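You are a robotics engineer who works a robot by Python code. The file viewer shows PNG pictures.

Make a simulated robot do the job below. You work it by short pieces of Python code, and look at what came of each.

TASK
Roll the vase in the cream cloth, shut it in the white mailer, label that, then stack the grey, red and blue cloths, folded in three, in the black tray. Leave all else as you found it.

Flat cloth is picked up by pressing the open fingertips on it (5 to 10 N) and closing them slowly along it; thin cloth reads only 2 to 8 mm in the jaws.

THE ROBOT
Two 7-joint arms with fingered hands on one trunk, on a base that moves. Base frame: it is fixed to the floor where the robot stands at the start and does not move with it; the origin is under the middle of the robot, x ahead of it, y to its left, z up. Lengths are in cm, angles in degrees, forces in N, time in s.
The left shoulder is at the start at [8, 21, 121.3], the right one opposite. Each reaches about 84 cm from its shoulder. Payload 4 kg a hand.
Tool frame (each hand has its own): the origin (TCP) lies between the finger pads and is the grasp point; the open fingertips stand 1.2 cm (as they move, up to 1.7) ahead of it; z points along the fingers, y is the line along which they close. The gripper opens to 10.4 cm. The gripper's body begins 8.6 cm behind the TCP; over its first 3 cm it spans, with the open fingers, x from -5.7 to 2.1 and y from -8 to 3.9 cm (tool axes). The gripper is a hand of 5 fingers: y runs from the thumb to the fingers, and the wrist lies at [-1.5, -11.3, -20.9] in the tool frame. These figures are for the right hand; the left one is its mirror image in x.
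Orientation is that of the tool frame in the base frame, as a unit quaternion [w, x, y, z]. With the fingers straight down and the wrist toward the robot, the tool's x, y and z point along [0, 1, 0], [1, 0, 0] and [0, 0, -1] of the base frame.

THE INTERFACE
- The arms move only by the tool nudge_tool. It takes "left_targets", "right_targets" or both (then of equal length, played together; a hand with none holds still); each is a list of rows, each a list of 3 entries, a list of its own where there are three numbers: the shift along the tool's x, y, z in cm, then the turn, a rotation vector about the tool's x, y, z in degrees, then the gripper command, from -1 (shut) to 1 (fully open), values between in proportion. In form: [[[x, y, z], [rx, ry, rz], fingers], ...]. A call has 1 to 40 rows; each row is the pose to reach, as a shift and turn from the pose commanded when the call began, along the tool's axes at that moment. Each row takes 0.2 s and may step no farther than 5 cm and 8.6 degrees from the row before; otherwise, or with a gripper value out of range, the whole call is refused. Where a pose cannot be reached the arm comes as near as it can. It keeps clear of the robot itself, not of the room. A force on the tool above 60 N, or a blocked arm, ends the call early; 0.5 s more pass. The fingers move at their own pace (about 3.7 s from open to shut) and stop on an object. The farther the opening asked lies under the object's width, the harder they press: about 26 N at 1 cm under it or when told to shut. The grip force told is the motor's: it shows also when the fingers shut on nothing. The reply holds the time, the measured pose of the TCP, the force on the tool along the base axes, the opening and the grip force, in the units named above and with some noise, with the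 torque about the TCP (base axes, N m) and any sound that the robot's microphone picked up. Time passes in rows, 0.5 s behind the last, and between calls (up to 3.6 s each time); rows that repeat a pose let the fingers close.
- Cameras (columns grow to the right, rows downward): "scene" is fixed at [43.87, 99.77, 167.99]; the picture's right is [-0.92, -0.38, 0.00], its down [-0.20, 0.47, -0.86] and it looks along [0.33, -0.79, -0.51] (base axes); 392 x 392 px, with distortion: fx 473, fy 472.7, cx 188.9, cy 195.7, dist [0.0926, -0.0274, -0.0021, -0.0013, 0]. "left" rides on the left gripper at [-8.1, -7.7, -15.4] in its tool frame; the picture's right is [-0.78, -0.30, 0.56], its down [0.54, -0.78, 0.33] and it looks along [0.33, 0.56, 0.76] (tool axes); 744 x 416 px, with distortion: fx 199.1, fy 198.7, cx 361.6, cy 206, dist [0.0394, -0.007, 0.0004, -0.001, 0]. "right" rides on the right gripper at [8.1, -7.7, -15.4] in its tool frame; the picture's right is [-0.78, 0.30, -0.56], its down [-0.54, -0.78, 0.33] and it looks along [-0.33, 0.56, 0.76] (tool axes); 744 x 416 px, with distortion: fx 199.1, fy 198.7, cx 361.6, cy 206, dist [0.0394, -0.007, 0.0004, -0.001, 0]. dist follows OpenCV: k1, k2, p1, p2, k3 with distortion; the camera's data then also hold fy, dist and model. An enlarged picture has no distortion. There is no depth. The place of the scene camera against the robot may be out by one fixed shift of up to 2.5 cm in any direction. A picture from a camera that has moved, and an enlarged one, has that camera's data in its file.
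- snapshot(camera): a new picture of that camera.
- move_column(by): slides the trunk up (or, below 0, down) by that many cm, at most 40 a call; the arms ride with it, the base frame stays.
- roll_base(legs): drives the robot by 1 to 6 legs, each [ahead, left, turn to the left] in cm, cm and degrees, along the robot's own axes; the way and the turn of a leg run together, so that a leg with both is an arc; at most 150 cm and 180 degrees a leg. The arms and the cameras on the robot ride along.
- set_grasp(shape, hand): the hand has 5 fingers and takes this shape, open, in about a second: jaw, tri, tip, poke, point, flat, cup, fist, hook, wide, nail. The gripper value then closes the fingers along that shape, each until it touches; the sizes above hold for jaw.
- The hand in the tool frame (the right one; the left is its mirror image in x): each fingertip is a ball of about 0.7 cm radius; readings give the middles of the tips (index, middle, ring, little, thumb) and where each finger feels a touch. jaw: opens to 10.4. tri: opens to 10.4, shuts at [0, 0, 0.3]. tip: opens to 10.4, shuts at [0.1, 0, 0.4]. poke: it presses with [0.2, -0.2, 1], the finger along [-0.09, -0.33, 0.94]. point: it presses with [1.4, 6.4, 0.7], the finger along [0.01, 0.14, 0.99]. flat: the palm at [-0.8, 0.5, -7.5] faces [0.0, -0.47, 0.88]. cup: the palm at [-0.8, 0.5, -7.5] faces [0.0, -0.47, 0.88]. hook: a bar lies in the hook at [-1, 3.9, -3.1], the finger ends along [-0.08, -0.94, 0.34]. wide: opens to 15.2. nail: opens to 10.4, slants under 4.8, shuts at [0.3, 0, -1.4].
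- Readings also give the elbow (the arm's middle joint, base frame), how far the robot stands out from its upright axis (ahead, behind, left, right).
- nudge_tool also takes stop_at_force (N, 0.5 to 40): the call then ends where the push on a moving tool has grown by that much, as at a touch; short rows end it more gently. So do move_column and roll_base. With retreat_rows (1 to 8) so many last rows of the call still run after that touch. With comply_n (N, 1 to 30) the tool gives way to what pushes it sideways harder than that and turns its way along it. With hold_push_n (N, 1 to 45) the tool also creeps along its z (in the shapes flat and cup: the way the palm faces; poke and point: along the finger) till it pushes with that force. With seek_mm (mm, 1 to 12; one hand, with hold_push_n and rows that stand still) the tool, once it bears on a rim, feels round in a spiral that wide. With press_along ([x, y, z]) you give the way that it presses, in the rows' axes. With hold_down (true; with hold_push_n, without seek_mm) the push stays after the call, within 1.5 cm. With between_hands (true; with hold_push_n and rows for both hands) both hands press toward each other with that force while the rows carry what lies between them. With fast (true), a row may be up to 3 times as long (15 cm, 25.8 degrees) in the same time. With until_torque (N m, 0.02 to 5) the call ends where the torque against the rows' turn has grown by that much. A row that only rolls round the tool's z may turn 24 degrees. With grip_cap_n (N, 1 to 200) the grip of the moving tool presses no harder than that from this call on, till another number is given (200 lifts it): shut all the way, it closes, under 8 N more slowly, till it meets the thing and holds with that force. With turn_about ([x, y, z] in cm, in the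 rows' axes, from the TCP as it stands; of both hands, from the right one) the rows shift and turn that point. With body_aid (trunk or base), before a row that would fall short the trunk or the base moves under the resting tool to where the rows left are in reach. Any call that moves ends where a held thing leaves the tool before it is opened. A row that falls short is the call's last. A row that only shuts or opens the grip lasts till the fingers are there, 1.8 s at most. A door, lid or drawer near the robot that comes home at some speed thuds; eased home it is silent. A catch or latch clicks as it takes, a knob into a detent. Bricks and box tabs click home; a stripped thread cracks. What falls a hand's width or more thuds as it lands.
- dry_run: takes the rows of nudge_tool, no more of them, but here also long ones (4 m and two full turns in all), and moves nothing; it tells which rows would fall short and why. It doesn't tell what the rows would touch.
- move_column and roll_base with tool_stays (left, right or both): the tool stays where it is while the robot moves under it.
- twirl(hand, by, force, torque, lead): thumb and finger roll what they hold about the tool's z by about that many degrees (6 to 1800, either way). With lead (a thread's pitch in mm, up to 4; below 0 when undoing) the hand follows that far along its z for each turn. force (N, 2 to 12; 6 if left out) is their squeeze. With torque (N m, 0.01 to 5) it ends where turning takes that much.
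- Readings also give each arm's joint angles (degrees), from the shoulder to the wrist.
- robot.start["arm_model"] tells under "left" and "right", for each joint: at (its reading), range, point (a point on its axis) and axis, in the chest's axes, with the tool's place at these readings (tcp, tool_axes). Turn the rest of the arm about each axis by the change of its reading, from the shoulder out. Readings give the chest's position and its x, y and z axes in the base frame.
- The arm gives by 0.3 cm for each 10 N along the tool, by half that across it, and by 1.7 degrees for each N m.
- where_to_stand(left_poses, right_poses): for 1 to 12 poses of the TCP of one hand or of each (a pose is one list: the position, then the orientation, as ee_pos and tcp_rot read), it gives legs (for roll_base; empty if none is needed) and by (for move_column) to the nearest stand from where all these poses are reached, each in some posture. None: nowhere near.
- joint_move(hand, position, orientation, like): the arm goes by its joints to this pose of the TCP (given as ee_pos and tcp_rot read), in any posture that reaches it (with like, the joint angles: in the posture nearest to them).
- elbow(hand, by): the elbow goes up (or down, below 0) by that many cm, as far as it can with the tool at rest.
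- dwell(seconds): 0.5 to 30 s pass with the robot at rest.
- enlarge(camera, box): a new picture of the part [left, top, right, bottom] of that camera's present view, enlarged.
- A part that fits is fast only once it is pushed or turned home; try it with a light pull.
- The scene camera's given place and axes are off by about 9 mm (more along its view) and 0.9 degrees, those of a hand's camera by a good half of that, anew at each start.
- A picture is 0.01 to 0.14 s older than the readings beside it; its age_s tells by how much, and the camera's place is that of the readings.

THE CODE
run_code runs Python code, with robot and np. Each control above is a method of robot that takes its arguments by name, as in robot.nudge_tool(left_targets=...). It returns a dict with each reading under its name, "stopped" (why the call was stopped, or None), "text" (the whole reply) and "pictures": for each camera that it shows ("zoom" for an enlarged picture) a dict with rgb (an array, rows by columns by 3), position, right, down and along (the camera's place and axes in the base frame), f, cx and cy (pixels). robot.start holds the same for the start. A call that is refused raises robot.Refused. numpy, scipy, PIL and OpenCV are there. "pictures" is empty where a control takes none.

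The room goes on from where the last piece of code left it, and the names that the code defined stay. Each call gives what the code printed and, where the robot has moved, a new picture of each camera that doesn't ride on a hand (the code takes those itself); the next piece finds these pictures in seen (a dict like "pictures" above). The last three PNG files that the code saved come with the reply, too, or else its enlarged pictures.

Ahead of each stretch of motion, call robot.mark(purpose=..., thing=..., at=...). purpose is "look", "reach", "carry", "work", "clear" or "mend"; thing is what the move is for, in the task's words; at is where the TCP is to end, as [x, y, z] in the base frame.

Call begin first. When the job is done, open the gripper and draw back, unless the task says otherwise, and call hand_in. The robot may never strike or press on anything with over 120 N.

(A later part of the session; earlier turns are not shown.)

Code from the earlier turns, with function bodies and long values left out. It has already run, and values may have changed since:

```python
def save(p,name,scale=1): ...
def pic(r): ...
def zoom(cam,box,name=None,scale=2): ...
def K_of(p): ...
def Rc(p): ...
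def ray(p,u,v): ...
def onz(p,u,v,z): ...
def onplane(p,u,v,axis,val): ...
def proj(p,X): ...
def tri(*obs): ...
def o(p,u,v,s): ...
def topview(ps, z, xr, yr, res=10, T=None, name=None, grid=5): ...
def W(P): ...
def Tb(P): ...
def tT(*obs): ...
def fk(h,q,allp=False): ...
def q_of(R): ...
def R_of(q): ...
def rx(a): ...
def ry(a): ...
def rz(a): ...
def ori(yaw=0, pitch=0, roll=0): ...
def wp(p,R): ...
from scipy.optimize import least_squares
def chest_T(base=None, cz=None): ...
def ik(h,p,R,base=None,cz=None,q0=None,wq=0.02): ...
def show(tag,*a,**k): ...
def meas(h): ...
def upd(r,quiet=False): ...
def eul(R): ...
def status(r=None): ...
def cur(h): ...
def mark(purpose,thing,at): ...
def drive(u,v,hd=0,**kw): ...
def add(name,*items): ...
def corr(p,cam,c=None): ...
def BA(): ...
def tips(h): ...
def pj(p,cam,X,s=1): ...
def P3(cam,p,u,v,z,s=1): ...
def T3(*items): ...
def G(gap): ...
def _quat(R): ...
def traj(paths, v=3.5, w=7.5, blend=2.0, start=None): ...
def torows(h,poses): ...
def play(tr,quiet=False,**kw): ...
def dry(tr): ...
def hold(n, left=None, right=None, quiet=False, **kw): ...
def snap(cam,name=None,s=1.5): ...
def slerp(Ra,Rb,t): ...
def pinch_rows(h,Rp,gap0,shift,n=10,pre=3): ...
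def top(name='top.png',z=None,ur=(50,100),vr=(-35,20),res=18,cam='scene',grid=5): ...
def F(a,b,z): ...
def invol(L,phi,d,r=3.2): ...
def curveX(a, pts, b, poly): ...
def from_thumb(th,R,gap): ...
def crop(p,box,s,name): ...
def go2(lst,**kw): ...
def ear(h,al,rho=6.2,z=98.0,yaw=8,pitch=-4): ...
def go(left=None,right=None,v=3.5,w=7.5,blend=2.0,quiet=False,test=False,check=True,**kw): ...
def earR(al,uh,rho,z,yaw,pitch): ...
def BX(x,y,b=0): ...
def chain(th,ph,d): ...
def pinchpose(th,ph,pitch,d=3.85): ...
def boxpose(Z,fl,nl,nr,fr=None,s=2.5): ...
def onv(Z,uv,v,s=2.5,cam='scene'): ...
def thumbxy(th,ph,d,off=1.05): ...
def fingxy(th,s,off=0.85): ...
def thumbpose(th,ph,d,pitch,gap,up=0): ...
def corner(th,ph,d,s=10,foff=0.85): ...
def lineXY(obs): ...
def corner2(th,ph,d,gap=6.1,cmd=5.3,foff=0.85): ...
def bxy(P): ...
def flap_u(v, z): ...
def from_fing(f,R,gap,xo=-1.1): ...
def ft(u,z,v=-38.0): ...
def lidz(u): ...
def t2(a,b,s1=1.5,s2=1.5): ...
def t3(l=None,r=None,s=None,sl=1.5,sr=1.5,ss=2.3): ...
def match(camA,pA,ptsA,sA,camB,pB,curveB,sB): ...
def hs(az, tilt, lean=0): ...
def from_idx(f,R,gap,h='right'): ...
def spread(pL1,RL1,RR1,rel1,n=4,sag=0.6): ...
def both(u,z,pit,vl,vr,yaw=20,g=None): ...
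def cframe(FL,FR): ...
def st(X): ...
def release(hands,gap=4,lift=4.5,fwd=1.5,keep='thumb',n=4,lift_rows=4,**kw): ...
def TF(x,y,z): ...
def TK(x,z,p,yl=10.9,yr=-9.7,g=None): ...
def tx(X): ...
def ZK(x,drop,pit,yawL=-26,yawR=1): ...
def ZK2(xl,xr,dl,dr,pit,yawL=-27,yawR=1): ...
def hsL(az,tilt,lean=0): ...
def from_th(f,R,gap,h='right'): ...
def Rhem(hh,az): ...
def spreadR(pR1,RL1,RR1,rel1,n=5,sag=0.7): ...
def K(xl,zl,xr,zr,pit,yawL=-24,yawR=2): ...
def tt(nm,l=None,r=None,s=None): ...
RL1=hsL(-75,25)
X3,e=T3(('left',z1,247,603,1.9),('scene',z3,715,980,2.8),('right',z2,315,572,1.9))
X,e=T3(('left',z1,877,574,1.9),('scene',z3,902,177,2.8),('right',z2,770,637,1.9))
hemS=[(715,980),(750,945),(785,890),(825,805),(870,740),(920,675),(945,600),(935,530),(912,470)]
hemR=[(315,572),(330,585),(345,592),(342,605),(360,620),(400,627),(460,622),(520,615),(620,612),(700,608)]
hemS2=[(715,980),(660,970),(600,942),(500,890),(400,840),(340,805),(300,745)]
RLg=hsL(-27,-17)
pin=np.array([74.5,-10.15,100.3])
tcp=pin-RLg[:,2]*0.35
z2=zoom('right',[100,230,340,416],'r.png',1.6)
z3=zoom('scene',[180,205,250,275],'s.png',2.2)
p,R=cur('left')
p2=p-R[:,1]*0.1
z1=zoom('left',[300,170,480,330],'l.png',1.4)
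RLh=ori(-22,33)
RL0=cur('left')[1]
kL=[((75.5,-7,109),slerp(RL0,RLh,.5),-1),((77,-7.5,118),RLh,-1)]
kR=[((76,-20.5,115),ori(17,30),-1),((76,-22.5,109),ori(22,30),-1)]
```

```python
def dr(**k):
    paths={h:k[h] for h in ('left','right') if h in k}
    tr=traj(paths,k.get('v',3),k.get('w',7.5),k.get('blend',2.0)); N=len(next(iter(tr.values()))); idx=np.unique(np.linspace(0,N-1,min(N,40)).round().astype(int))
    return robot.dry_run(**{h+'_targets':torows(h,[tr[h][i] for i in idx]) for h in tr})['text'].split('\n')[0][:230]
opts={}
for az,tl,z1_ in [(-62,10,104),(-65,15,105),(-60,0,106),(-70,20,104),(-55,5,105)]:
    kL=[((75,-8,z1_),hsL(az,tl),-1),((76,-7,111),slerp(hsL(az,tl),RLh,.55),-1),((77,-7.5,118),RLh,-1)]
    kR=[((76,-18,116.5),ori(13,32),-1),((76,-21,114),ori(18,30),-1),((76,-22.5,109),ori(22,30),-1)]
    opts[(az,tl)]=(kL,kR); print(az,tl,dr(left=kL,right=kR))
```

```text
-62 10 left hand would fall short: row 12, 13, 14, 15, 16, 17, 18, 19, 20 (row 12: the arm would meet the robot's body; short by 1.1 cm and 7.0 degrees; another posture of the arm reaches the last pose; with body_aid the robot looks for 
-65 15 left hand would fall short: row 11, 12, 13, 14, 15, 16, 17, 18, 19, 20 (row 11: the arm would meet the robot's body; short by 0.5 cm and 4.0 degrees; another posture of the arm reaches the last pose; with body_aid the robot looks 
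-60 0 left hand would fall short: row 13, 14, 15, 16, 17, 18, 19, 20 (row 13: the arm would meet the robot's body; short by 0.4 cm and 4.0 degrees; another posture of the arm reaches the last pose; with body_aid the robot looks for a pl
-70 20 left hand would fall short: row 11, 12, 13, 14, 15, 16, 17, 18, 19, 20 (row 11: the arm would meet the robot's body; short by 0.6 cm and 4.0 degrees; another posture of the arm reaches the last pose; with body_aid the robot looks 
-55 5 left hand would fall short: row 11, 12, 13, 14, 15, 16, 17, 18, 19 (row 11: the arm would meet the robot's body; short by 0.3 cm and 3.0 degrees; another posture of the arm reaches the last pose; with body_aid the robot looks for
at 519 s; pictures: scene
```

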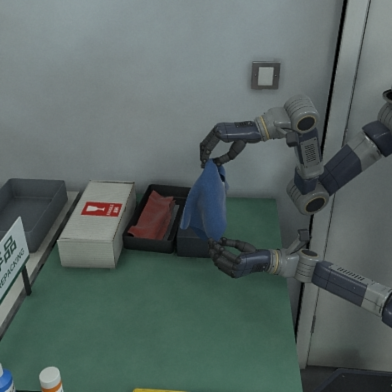

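```python
for fin in [(77,5,118),(77,-1,118),(77,-4,118),(80,-7,118)]:
    kL=[((75,-8,104),hsL(-62,10),-1),((76,(fin[1]-7)/2,111),slerp(hsL(-62,10),RLh,.55),-1),(fin,RLh,-1)]
    print(fin,'via',dr(left=kL))
    kL=[((75.5,(fin[1]-7)/2,109),slerp(RL0,RLh,.5),-1),(fin,RLh,-1)]
    print(fin,'direct',dr(left=kL))
for Rf,nm in [(ori(-40,33),'yaw-40'),(ori(-30,30,-25),'roll-25'),(hsL(-70,40),'hs')]:
    kL=[((75,-8,104),hsL(-62,10),-1),((76,-7,111),slerp(hsL(-62,10),Rf,.55),-1),((77,-7.5,118),Rf,-1)]
    kR=[((76,-18,116.5),ori(13,32),-1),((76,-21,114),ori(18,30),-1),((76,-22.5,109),ori(22,30),-1)]
    print(nm,dr(left=kL,right=kR))
```

```text
(77, 5, 118) via left hand would fall short: row 13, 14, 15, 16, 17, 18, 19, 20 (row 13: the arm would meet the robot's body; short by 1.5 cm and 7.0 degrees; another posture of the arm reaches the last pose; with body_aid the robot looks for a pl
(77, 5, 118) direct left hand would fall short: row 13, 14, 15, 16, 17 (row 13: the arm would meet the robot's body; short by 1.4 cm and 7.0 degrees; another posture of the arm reaches the last pose; with body_aid the robot looks for a place from whi
(77, -1, 118) via left hand would fall short: row 12, 13, 14, 15, 16, 17, 18, 19, 20 (row 12: the arm would meet the robot's body; short by 0.6 cm and 4.0 degrees; another posture of the arm reaches the last pose; with body_aid the robot looks for 
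(77, -1, 118) direct left hand would fall short: row 12, 13, 14, 15, 16, 17 (row 12: the arm would meet the robot's body; short by 0.6 cm and 3.0 degrees; another posture of the arm reaches the last pose; with body_aid the robot looks for a place from
(77, -4, 118) via left hand would fall short: row 12, 13, 14, 15, 16, 17, 18, 19, 20 (row 12: the arm would meet the robot's body; short by 0.6 cm and 4.0 degrees; another posture of the arm reaches the last pose; with body_aid the robot looks for 
(77, -4, 118) direct left hand would fall short: row 12, 13, 14, 15, 16, 17 (row 12: the arm would meet the robot's body; short by 1.2 cm and 7.0 degrees; another posture of the arm reaches the last pose; with body_aid the robot looks for a place from
(80, -7, 118) via left hand would fall short: row 12, 13, 14, 15, 16, 17, 18, 19, 20 (row 12: the arm would meet the robot's body; short by 1.1 cm and 7.0 degrees; another posture of the arm reaches the last pose; with body_aid the robot looks for 
(80, -7, 118) direct left hand would fall short: row 12, 13, 14, 15, 16, 17 (row 12: the arm would meet the robot's body; short by 1.2 cm and 6.0 degrees; another posture of the arm reaches the last pose; with body_aid the robot looks for a place from
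yaw-40 left hand would fall short: row 14, 15, 16, 17, 18, 19, 20 (row 14: the arm would meet the robot's body; short by 1.2 cm and 7.0 degrees; another posture of the arm reaches the last pose; with body_aid the robot looks for a place 
roll-25 left hand would fall short: row 13, 14, 15, 16, 17 (row 13: the arm would meet the robot's body; short by 1.7 cm and 7.0 degrees; another posture of the arm reaches the last pose; with body_aid the robot looks for a place from whi
hs left hand would fall short: row 9, 10, 11, 12, 13 (row 9: the arm would meet the robot's body; short by 1.6 cm and 4.0 degrees; another posture of the arm reaches the last pose; with body_aid the robot looks for a place from which
at 519 s; pictures: scene
```

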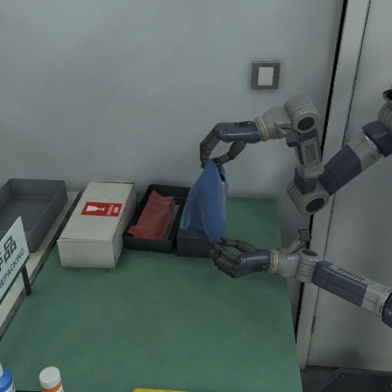

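```python
def FKT(h,q):
    cp,cR=chest_T(); t,R=fk(h,np.array(q,float)); return cR@t+cp,cR@R
qc=np.array([-10,3,-28,86,73,51,24.]); print(FKT('left',qc)[0].round(1),cur('left')[0].round(1))
rf=show('fin','left',(77,-7.5,118),RLh,q0=np.array([-18,50,2,99,6,-88,-5.]))
qf=rf['q']
def jpath(h,qs,n):
    out=[]
    for a,b in zip(qs[:-1],qs[1:]):
        for i in range(1,n+1): out.append(FKT(h,a+(b-a)*i/n))
    return out
P=jpath('left',[qc,qf],8)
for p,R in P: print(p.round(1),R[:,2].round(2))
# straight-line positions with the orientations from joint interpolation of the wrist only
def wpath(h,p0,p1,qa,qb,n,mid=None):
    out=[]; q=qa.copy()
    for i in range(1,n+1):
        f=i/n; pt=np.array(p0)*(1-f)+np.array(p1)*f+(np.array(mid)*4*f*(1-f) if mid is not None else 0); qi=qa+(qb-qa)*f
        s=least_squares(lambda a:np.r_[FKT(h,np.r_[a,qi[4:]])[0]-pt,(a-qi[:4])*0.02],qi[:4]); qq=np.r_[s.x,qi[4:]]
        out.append((pt,FKT(h,qq)[1],qq))
    return out
Wp=wpath('left',cur('left')[0],(77,-7.5,118),qc,qf,8,mid=(0,2,-1))
for p,R,q in Wp: print(p.round(1),R[:,2].round(2),q.round(0))
kL=[(p,R,-1) for p,R,q in Wp]; kL[-1]=((77,-7.5,118),RLh,-1)
print(dr(left=kL,blend=1))
```

```text
[ 73.8 -10.  100.1] [ 74.2 -10.1 100.2]
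fin [-13.  51.   6. 108.  10. -90.  -9.] err 0.0 0.0 elb [ 48.8   1.  100.8] wr [ 58.2   1.7 129.4]
[ 76.1 -14.9 107. ] [ 0.72 -0.64  0.28]
[ 76.9 -18.9 112.1] [ 0.59 -0.79  0.17]
[ 77.1 -21.5 115.4] [ 0.52 -0.85 -0.01]
[ 77.6 -22.3 117.1] [ 0.51 -0.83 -0.22]
[ 78.3 -20.9 117.8] [ 0.54 -0.73 -0.42]
[ 78.9 -17.5 118. ] [ 0.57 -0.57 -0.6 ]
[ 78.7 -12.7 118.2] [ 0.57 -0.38 -0.73]
[ 77.1  -7.1 118.2] [ 0.51 -0.2  -0.84]
[ 74.5  -8.9 102. ] [ 0.81 -0.55  0.21] [ -7.  -1. -21.  92.  65.  33.  20.]
[ 74.9  -7.9 103.9] [ 0.76 -0.65  0.07] [ -5.  -2. -14.  99.  57.  16.  16.]
[ 75.2  -7.2 105.9] [ 0.72 -0.69 -0.1 ] [ -3.  -0.  -7. 105.  49.  -2.  12.]
[ 75.6  -6.8 108.1] [ 0.68 -0.67 -0.29] [ -3.   5.  -3. 110.  42. -20.   8.]
[ 75.9  -6.6 110.4] [ 0.66 -0.59 -0.46] [ -3.  13.   1. 114.  34. -37.   3.]
[ 76.3  -6.6 112.8] [ 0.64 -0.47 -0.61] [ -5.  23.   3. 115.  26. -55.  -1.]
[ 76.6  -6.9 115.3] [ 0.6  -0.33 -0.73] [ -9.  36.   4. 114.  18. -72.  -5.]
[ 77.   -7.5 118. ] [ 0.51 -0.2  -0.84] [-13.  51.   6. 108.  10. -90.  -9.]
every row is in reach
at 519 s; pictures: scene
```

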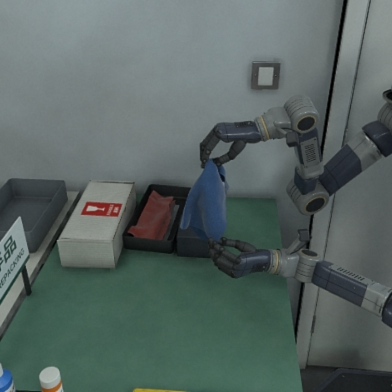

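```python
pR0,RR0=cur('right'); pR1=np.array([76,-22.5,110.]); RR1=ori(22,30)
kR=[(pR0+(pR1-pR0)*np.array([f,f,f*f]),slerp(RR0,RR1,f),-1) for f in np.arange(1,9)/8]
print(dr(left=kL,right=kR,blend=1))
mark('carry','blue cloth',(77,-7.5,118))
r=go(left=kL,right=kR,v=3,w=7.5,blend=1)
z2=snap('right','r0.png',1.2); z1=snap('left','l0.png',1.2)
```

```text
every row is in reach
  > left joints allow a turn about the tool's z of: [200.0, -160.0]
  > right joints allow a turn about the tool's z of: [210.0, -200.0]
L [ 76.94  -7.49 118.01] ypr [-22.   33.1  -0.2] F [ 1.2  1.3 -0.3] gap 0.08 gf 25.4 q [  5  52 -16 109  20 -87   5] elb [ 50.   9. 101.]
R [ 75.95 -22.55 109.98] ypr [21.7 30.1  0.1] F [ 1.3  0.4 -0.1] gap 0.31 gf 26.1 q [  3  37 -13 112  16 -80   0] elb [ 44. -37.  96.]
t 522.5 base [ 19.54 -14.96] 0.2 cz 121.37
at 523 s; pictures: scene, r0.png, l0.png
```

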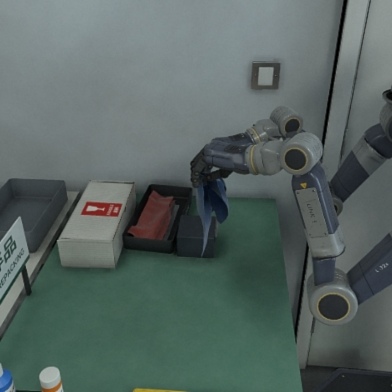

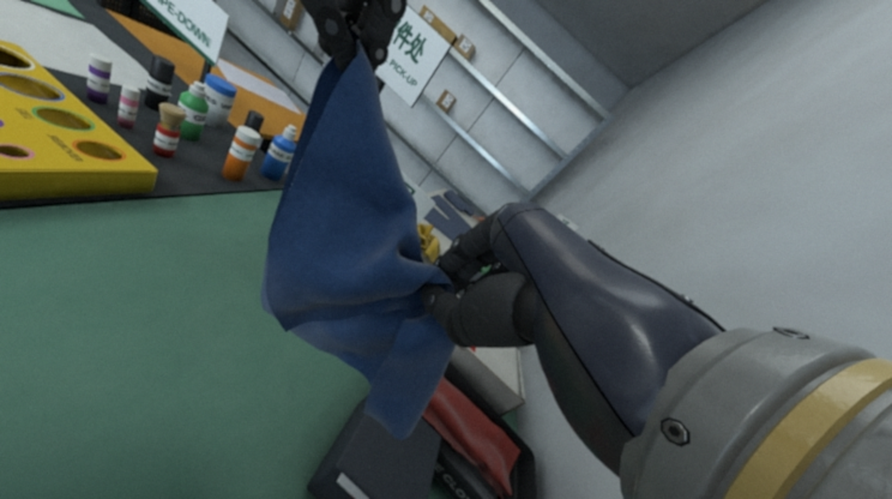

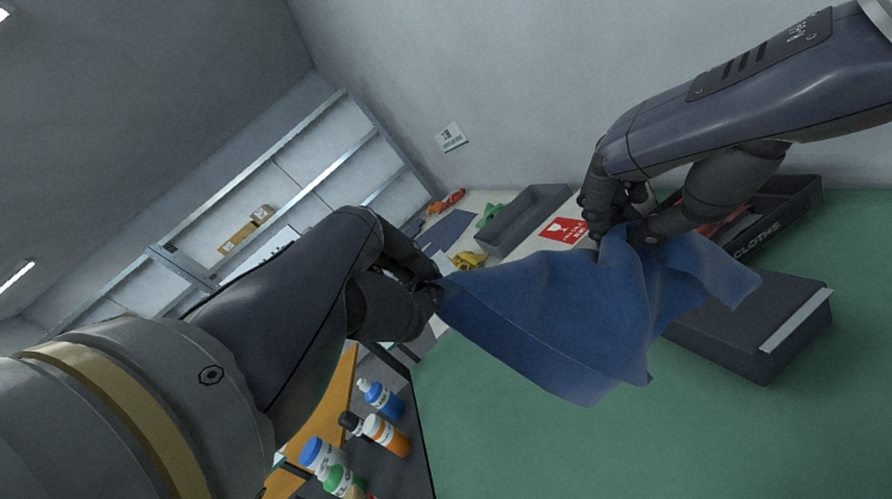

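```python
RRs=hs(58,25); pR0,RR0=cur('right')
mark('clear','blue cloth',(72,-29,103))
r=hold(4,right=[G(1.2),G(2.4),G(3.3),G(3.3)],quiet=True)
if r.get('stopped'): r=hold(2,right=G(3.3),quiet=True)
r=go(right=[((74.5,-27,110),slerp(RR0,RRs,.35),G(3.3)),((72,-29,103),RRs,G(3.3))],v=2.5,w=7.5)
r=robot.dwell(seconds=1.0); upd(r,quiet=True)
```

```text
> right joints allow a turn about the tool's z of: [120.0, -210.0]
L [ 76.98  -7.49 117.97] ypr [-22.   33.2  -0.3] F [ 1.1  1.2 -0.5] gap 0.08 gf 25.9 q [  5  52 -16 109  20 -86   5] elb [ 50.   9. 101.]
R [ 72.05 -29.06 102.98] ypr [-32.1  -0.2  65. ] F [1.7 0.1 0.5] gap 3.22 gf 0.1 q [  2   6   7 120  29 -62  49] elb [ 29. -36.  91.]
t 528.6 base [ 19.54 -14.95] 0.2 cz 121.37
at 530 s; pictures: scene
```

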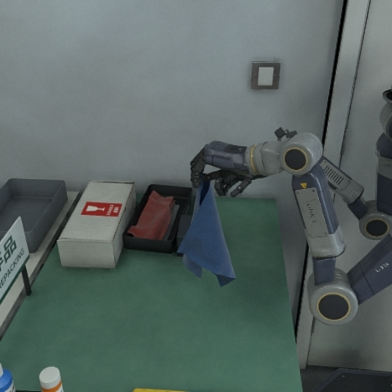

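```python
zs=zoom('scene',[150,160,270,290],'s.png',2.5)
zb=snap('right','r.png',1.5); za=snap('left','l.png',1.5)
```

```text
at 532 s; pictures: s.png, r.png, l.png
```

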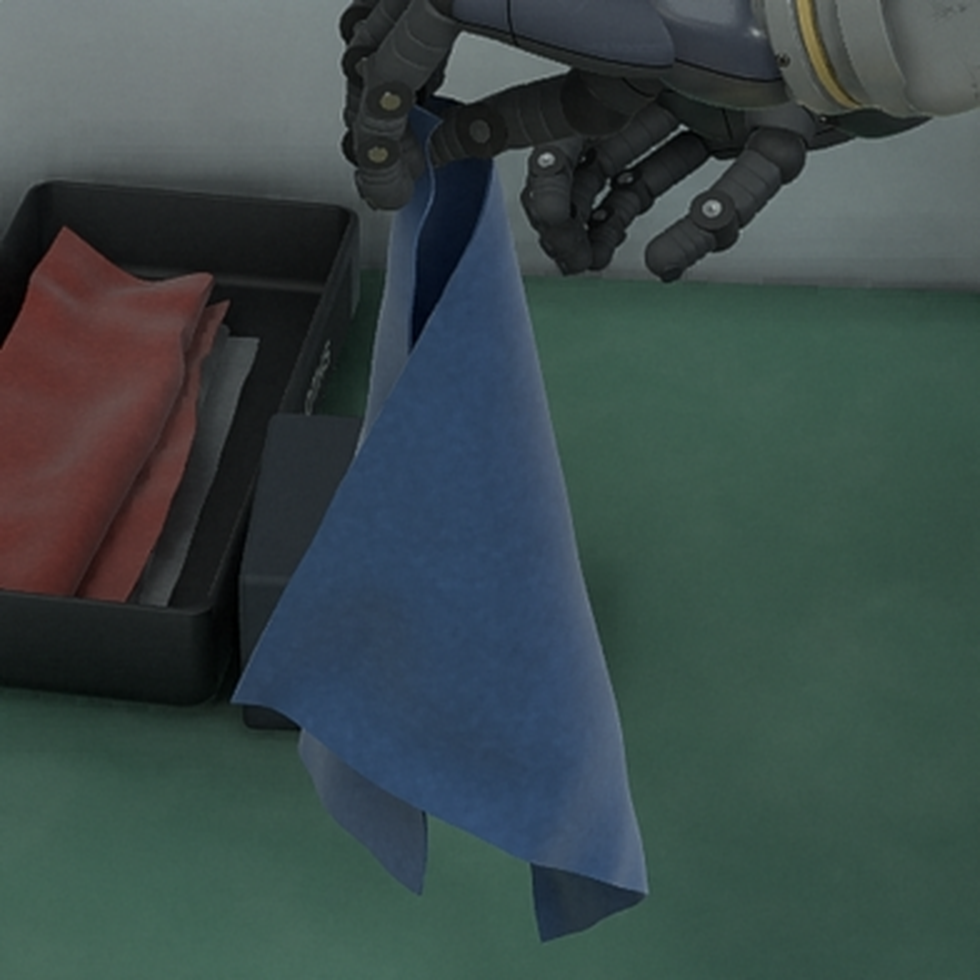

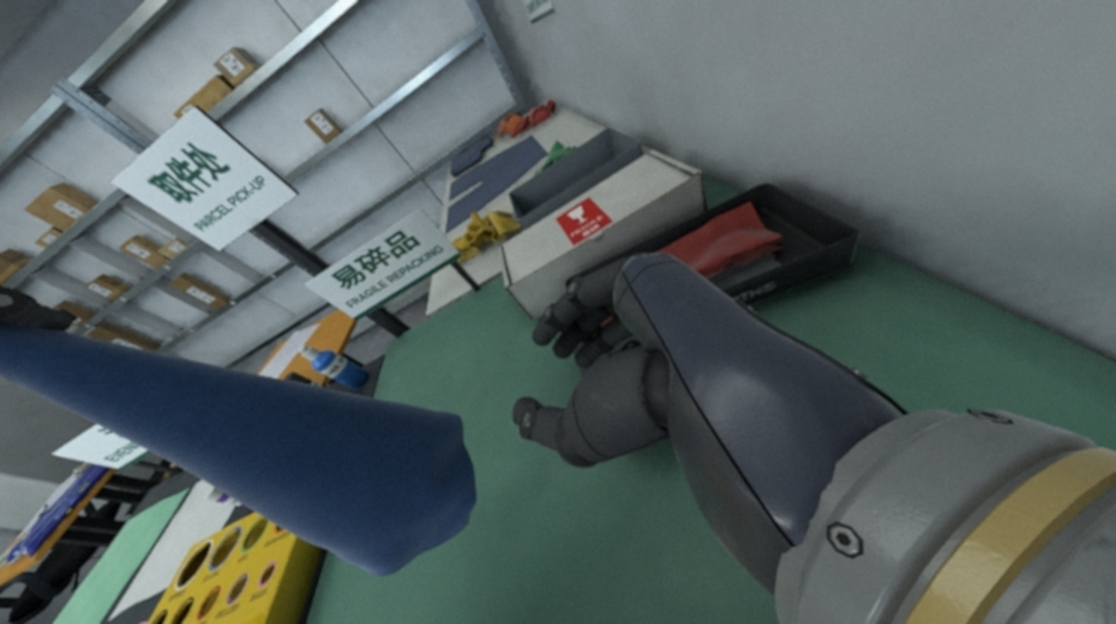

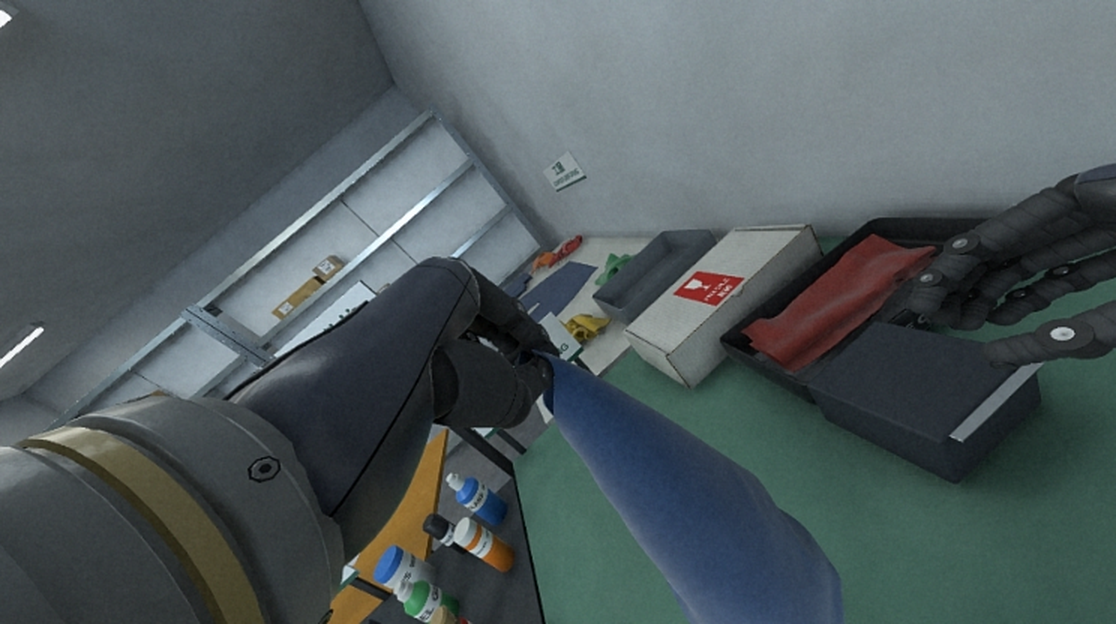

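```python
RLr=ori(-15,15,62)
show('L roll','left',(79,-8,120),RLr,q0=np.array([5,52,-16,109,20,-86,5.]))
kL=[((79,-8,120),RLr,-1)]
print(dr(left=kL,w=5))
mark('work','blue cloth',(79,-8,120))
r=go(left=kL,v=2,w=5,blend=2.5)
r=robot.dwell(seconds=1.0); upd(r,quiet=True)
```

```text
L roll [  -4.   73.  -51.   87.  -13. -105.  -10.] err 0.0 0.0 elb [ 55.9   6.  111.4] wr [ 59.4 -17.8 129.4]
every row is in reach
  > left joints allow a turn about the tool's z of: [110.0, -110.0]
L [ 78.99  -7.94 119.95] ypr [-15.   15.3  61.9] F [ 0.8 -1.6  0.7] gap 0.06 gf 25.6 q [  -4   72  -51   88  -14 -105  -11] elb [ 56.   6. 111.]
R [ 72.03 -29.09 103.  ] ypr [-32.   -0.2  65. ] F [1.6 0.1 0.6] gap 3.22 gf 0.1 q [  2   6   7 120  29 -62  48] elb [ 29. -36.  91.]
t 536.8 base [ 19.54 -14.95] 0.2 cz 121.37
at 538 s; pictures: scene
```

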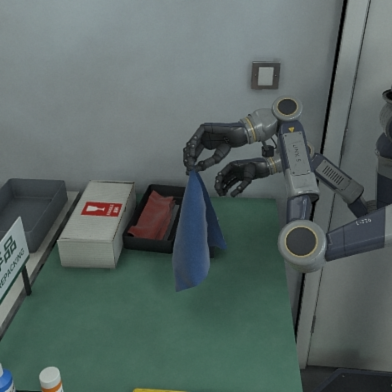

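```python
zs=zoom('scene',[140,150,270,290],'s.png',2.5)
zb=snap('right','r.png',1.5); za=snap('left','l.png',1.5)
```

```text
at 540 s; pictures: s.png, r.png, l.png
```

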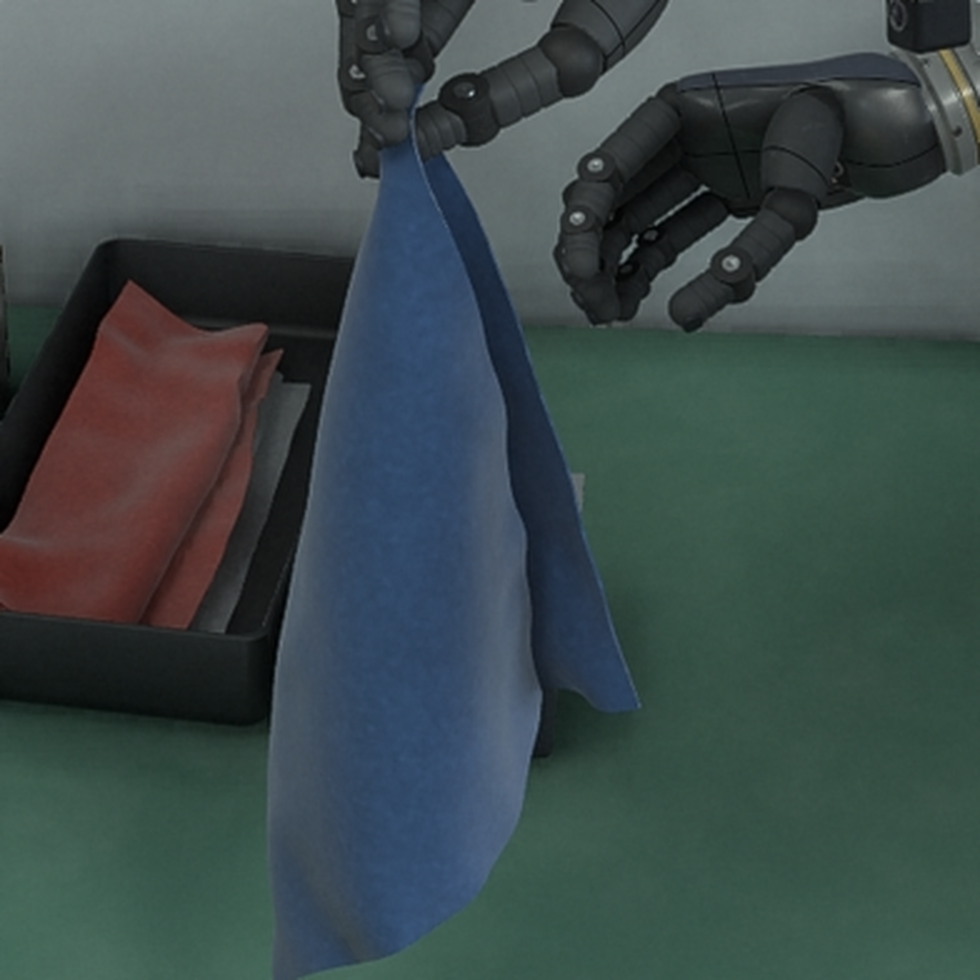

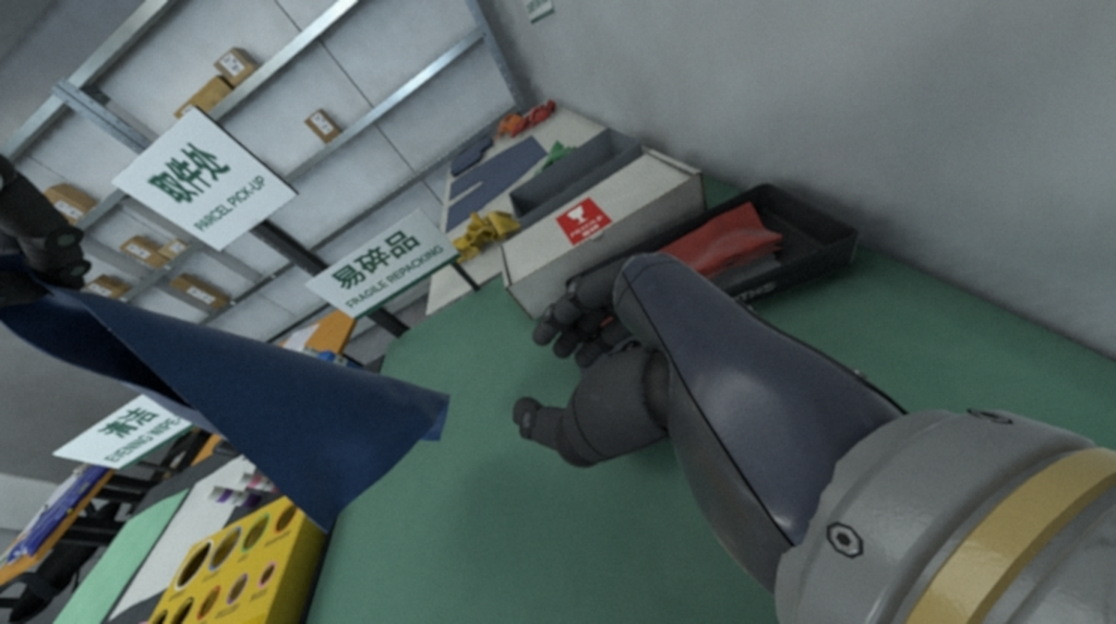

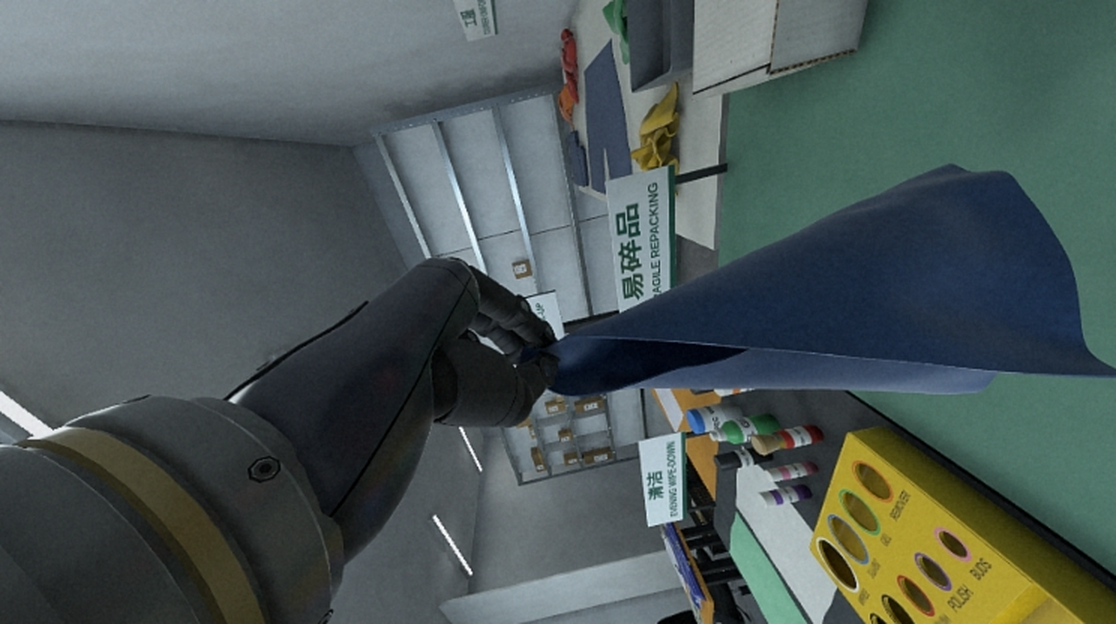

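```python
z2=zoom('right',[90,230,310,370],'r.png',1.7)
z1=zoom('left',[540,100,744,280],'l.png',1.7)
z3=zoom('scene',[185,200,245,270],'s.png',2.5)
```

```text
at 540 s; pictures: r.png, l.png, s.png
```

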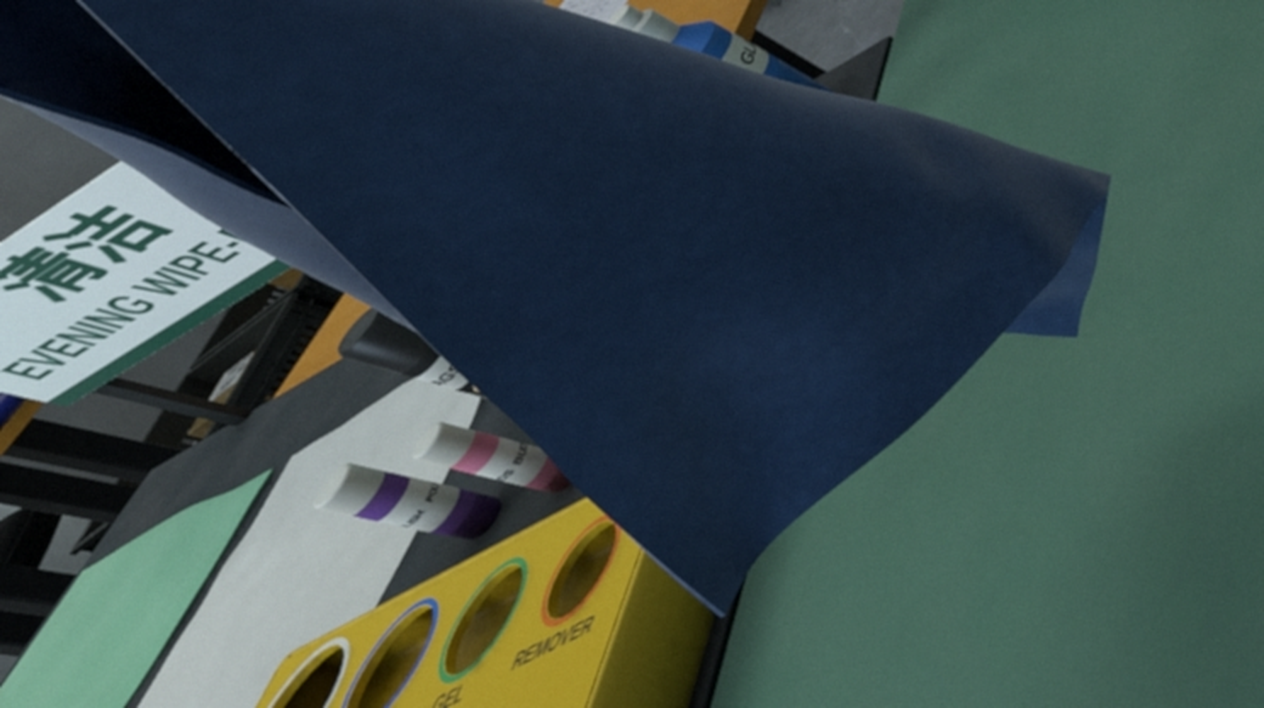

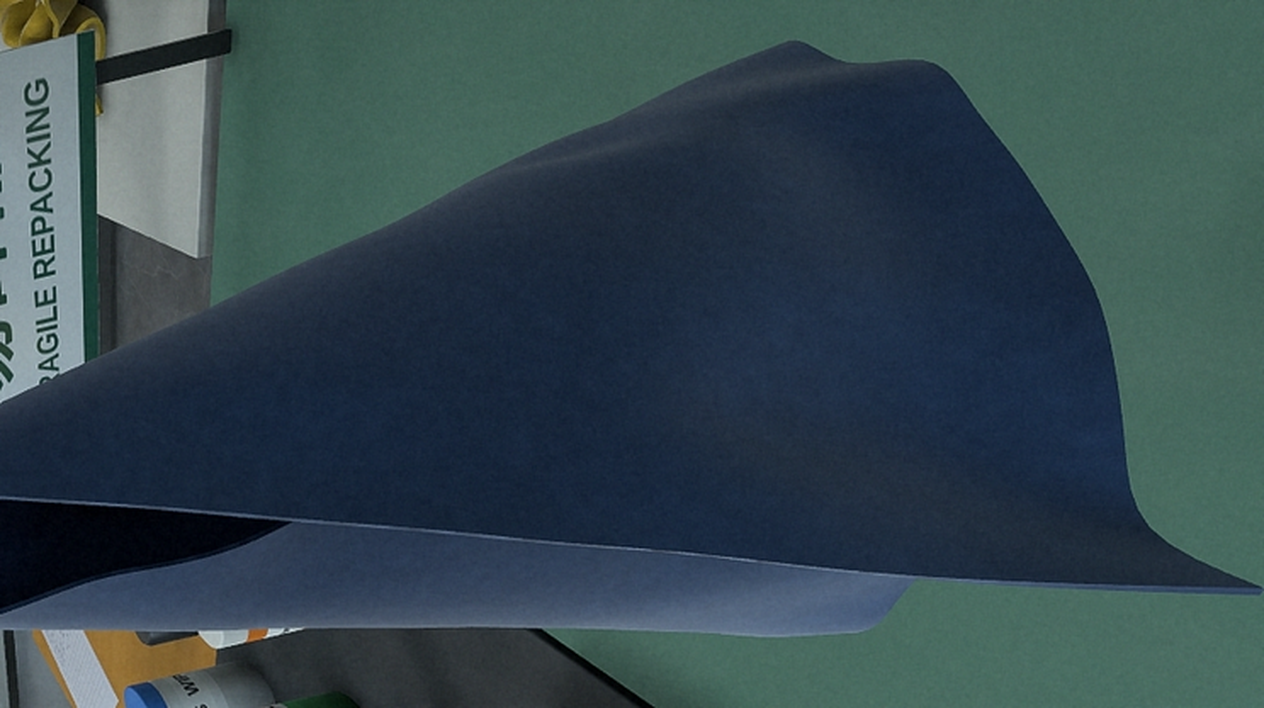

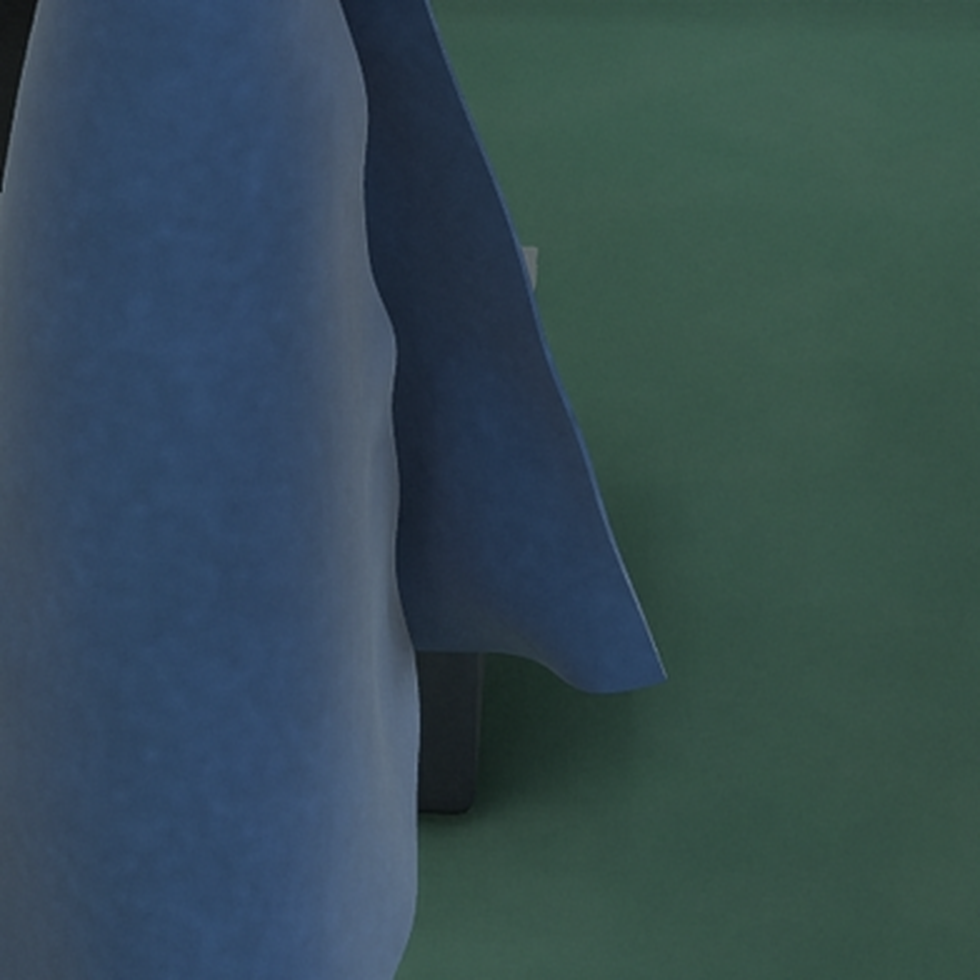

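```python
Pc,e=T3(('left',z1,1262,591,1.7),('right',z2,722,615,1.7),('scene',z3,666,677,2.5)); print('P',Pc.round(2),e, np.linalg.norm(Pc-cur('left')[0]))
hemR=[(722,615),(650,553),(585,497),(500,415),(415,330),(290,203),(180,97),(80,0)]
print('hem'); _=match('scene',z3,[(645,620),(615,545),(580,440),(545,345),(500,200)],2.5,'right',z2,hemR,1.7)
lowR=[(722,615),(745,572),(770,540),(820,497),(900,437),(960,378),(1005,332),(1060,270),(1108,180)]
print('low s/r'); _=match('scene',z3,[(635,687),(600,692),(570,683),(545,664),(500,653),(440,651)],2.5,'right',z2,lowR,1.7)
print('low l/r'); _=match('left',z1,[(1200,560),(1150,527),(1130,480),(1118,380),(1095,290),(1040,190)],1.7,'right',z2,lowR,1.7)
```

```text
P [70.96 -8.21 99.15] [0.22, 0.22, 0.1] 22.3487650644569
hem
(645, 620) [([71.3, -8.1, 100.3], 0.01)]
(615, 545) [([71.9, -8.1, 101.8], 0.01)]
(580, 440) [([72.5, -8.4, 103.8], 0.04)]
(545, 345) [([73.2, -8.6, 105.4], 0.02)]
(500, 200) [([74.0, -9.2, 107.9], 0.01)]
low s/r
(635, 687) [([71.5, -7.9, 99.0], 0.02)]
(600, 692) [([72.0, -7.9, 98.9], 0.01)]
(570, 683) [([72.6, -8.3, 98.7], 0.0)]
(545, 664) [([73.0, -9.0, 98.6], 0.02)]
(500, 653) [([73.8, -10.1, 98.0], 0.02)]
(440, 651) [([74.9, -10.9, 97.3], 0.03)]
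low l/r
(1200, 560) [([71.4, -8.8, 99.6], 0.01)]
(1150, 527) [([72.0, -8.9, 99.3], 0.01)]
(1130, 480) [([72.5, -9.3, 99.1], 0.0)]
(1118, 380) [([73.4, -10.5, 98.5], 0.02)]
(1095, 290) [([74.3, -11.5, 98.0], 0.02)]
(1040, 190) [([75.7, -12.6, 97.3], 0.03)]
at 540 s; pictures: none, as the robot has not moved
```

```python
qLn=np.array([-4,72,-51,88,-14,-105,-11.]); qRn=np.array([2,6,7,120,29,-62,48.])
def segd(p,a,b):
    t=np.clip((p-a)@(b-a)/((b-a)@(b-a)),0,1); return np.linalg.norm(p-(a+t*(b-a)))
for pL,RLx in [((85,-8,120),ori(-3,15,80)),((85,-8,120),ori(-10,15,85)),((85,-14,120),ori(-10,15,85)),((83,-8,120),ori(5,10,72))]:
    a=show('L','left',pL,RLx,q0=qLn); pL=np.array(pL,float); cl=pL+RLx@[-8.1,-7.7,-15.4]
    for az in (45,55):
        RRx=hs(az,15); pR=pL+[-4.5,-4,-19.3]; b=ik('right',pR,RRx,q0=qRn); cr=pR+RRx@[8.1,-7.7,-15.4]
        print('   az',az,b['q'],'cam-cam',np.linalg.norm(cl-cr).round(1),'camR-forearmL',segd(cr,a['elbow'],a['wrist']).round(1), dr(left=[(pL,RLx,-1),(pL,RLx,-1)],right=[(cur('right')[0],cur('right')[1],None),(pR,RRx,None)])[:120])
```

```text
L [-11.  78. -60.  59. -23. -99. -10.] err 0.0 0.0 elb [ 56.5   2.1 114.2] wr [ 67.8 -23.9 124.5]
   az 45 [-30.  18.  -0.  92. -37. -39. 116.] cam-cam 9.2 camR-forearmL 8.6 every row is in reach
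   az 55 [-27.  18.   5.  93. -10. -33.  89.] cam-cam 7.1 camR-forearmL 9.4 every row is in reach
L [ -6.  75. -63.  68. -23. -95. -14.] err 0.0 0.0 elb [ 56.4   4.7 112.9] wr [ 65.9 -22.  123. ]
   az 45 [-30.  18.  -0.  92. -37. -39. 116.] cam-cam 6.6 camR-forearmL 8.2 every row is in reach
   az 55 [-27.  18.   5.  93. -10. -33.  89.] cam-cam 4.7 camR-forearmL 9.0 every row is in reach
L [-17.  79. -63.  55. -24. -95. -11.] err 0.0 0.0 elb [ 56.   -0.9 114.5] wr [ 65.9 -28.  123. ]
   az 45 [-24.  14.   4.  98. -23. -36. 101.] cam-cam 6.6 camR-forearmL 8.7 every row is in reach
   az 55 [-17.  14.   4.  97.   7. -34.  73.] cam-cam 4.7 camR-forearmL 9.4 every row is in reach
L [ -19.   83.  -56.   46.  -22. -107.   -3.] err 0.0 0.0 elb [ 56.2  -1.8 116.7] wr [ 69.8 -26.5 127.2]
   az 45 [-29.  15.  -3.  96. -38. -41. 118.] cam-cam 14.1 camR-forearmL 9.5 every row is in reach
   az 55 [-27.  14.   3.  97. -13. -34.  92.] cam-cam 12.0 camR-forearmL 10.4 every row is in reach
at 540 s; pictures: scene
```

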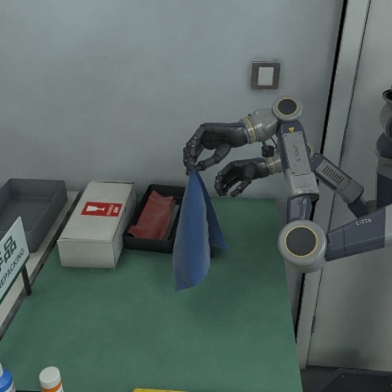

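```python
RLr=ori(6,10,73)
mark('work','blue cloth',(83,-8,120))
r=go(left=[((83,-8,120),RLr,-1)],v=1.2,w=4,blend=2.5)
r=robot.dwell(seconds=1.0); upd(r,quiet=True)
```

```text
> left joints allow a turn about the tool's z of: [60.0, -60.0]
L [ 82.98  -7.96 120.  ] ypr [ 6.3 10.4 72.8] F [ 0.6 -0.2 -0.7] gap 0.03 gf 25.8 q [ -19   83  -55   46  -24 -108   -3] elb [ 56.  -2. 116.]
R [ 72.03 -29.11 103.  ] ypr [-31.8   0.2  65. ] F [1.6 0.2 0.7] gap 3.22 gf 0.0 q [  2   6   7 120  29 -62  49] elb [ 29. -36.  91.]
t 542.2 base [ 19.54 -14.95] 0.2 cz 121.37
at 543 s; pictures: scene
```

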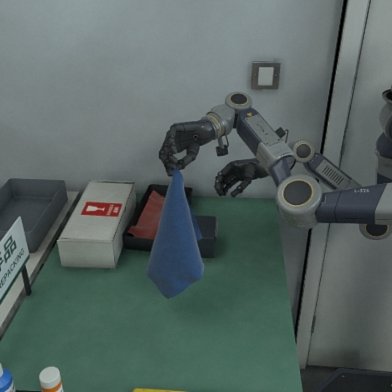

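```python
z2=zoom('right',[110,200,330,350],'r.png',1.7)
z1=zoom('left',[500,0,744,260],'l.png',1.7)
z3=zoom('scene',[160,190,240,280],'s.png',2.5)
```

```text
at 544 s; pictures: r.png, l.png, s.png
```

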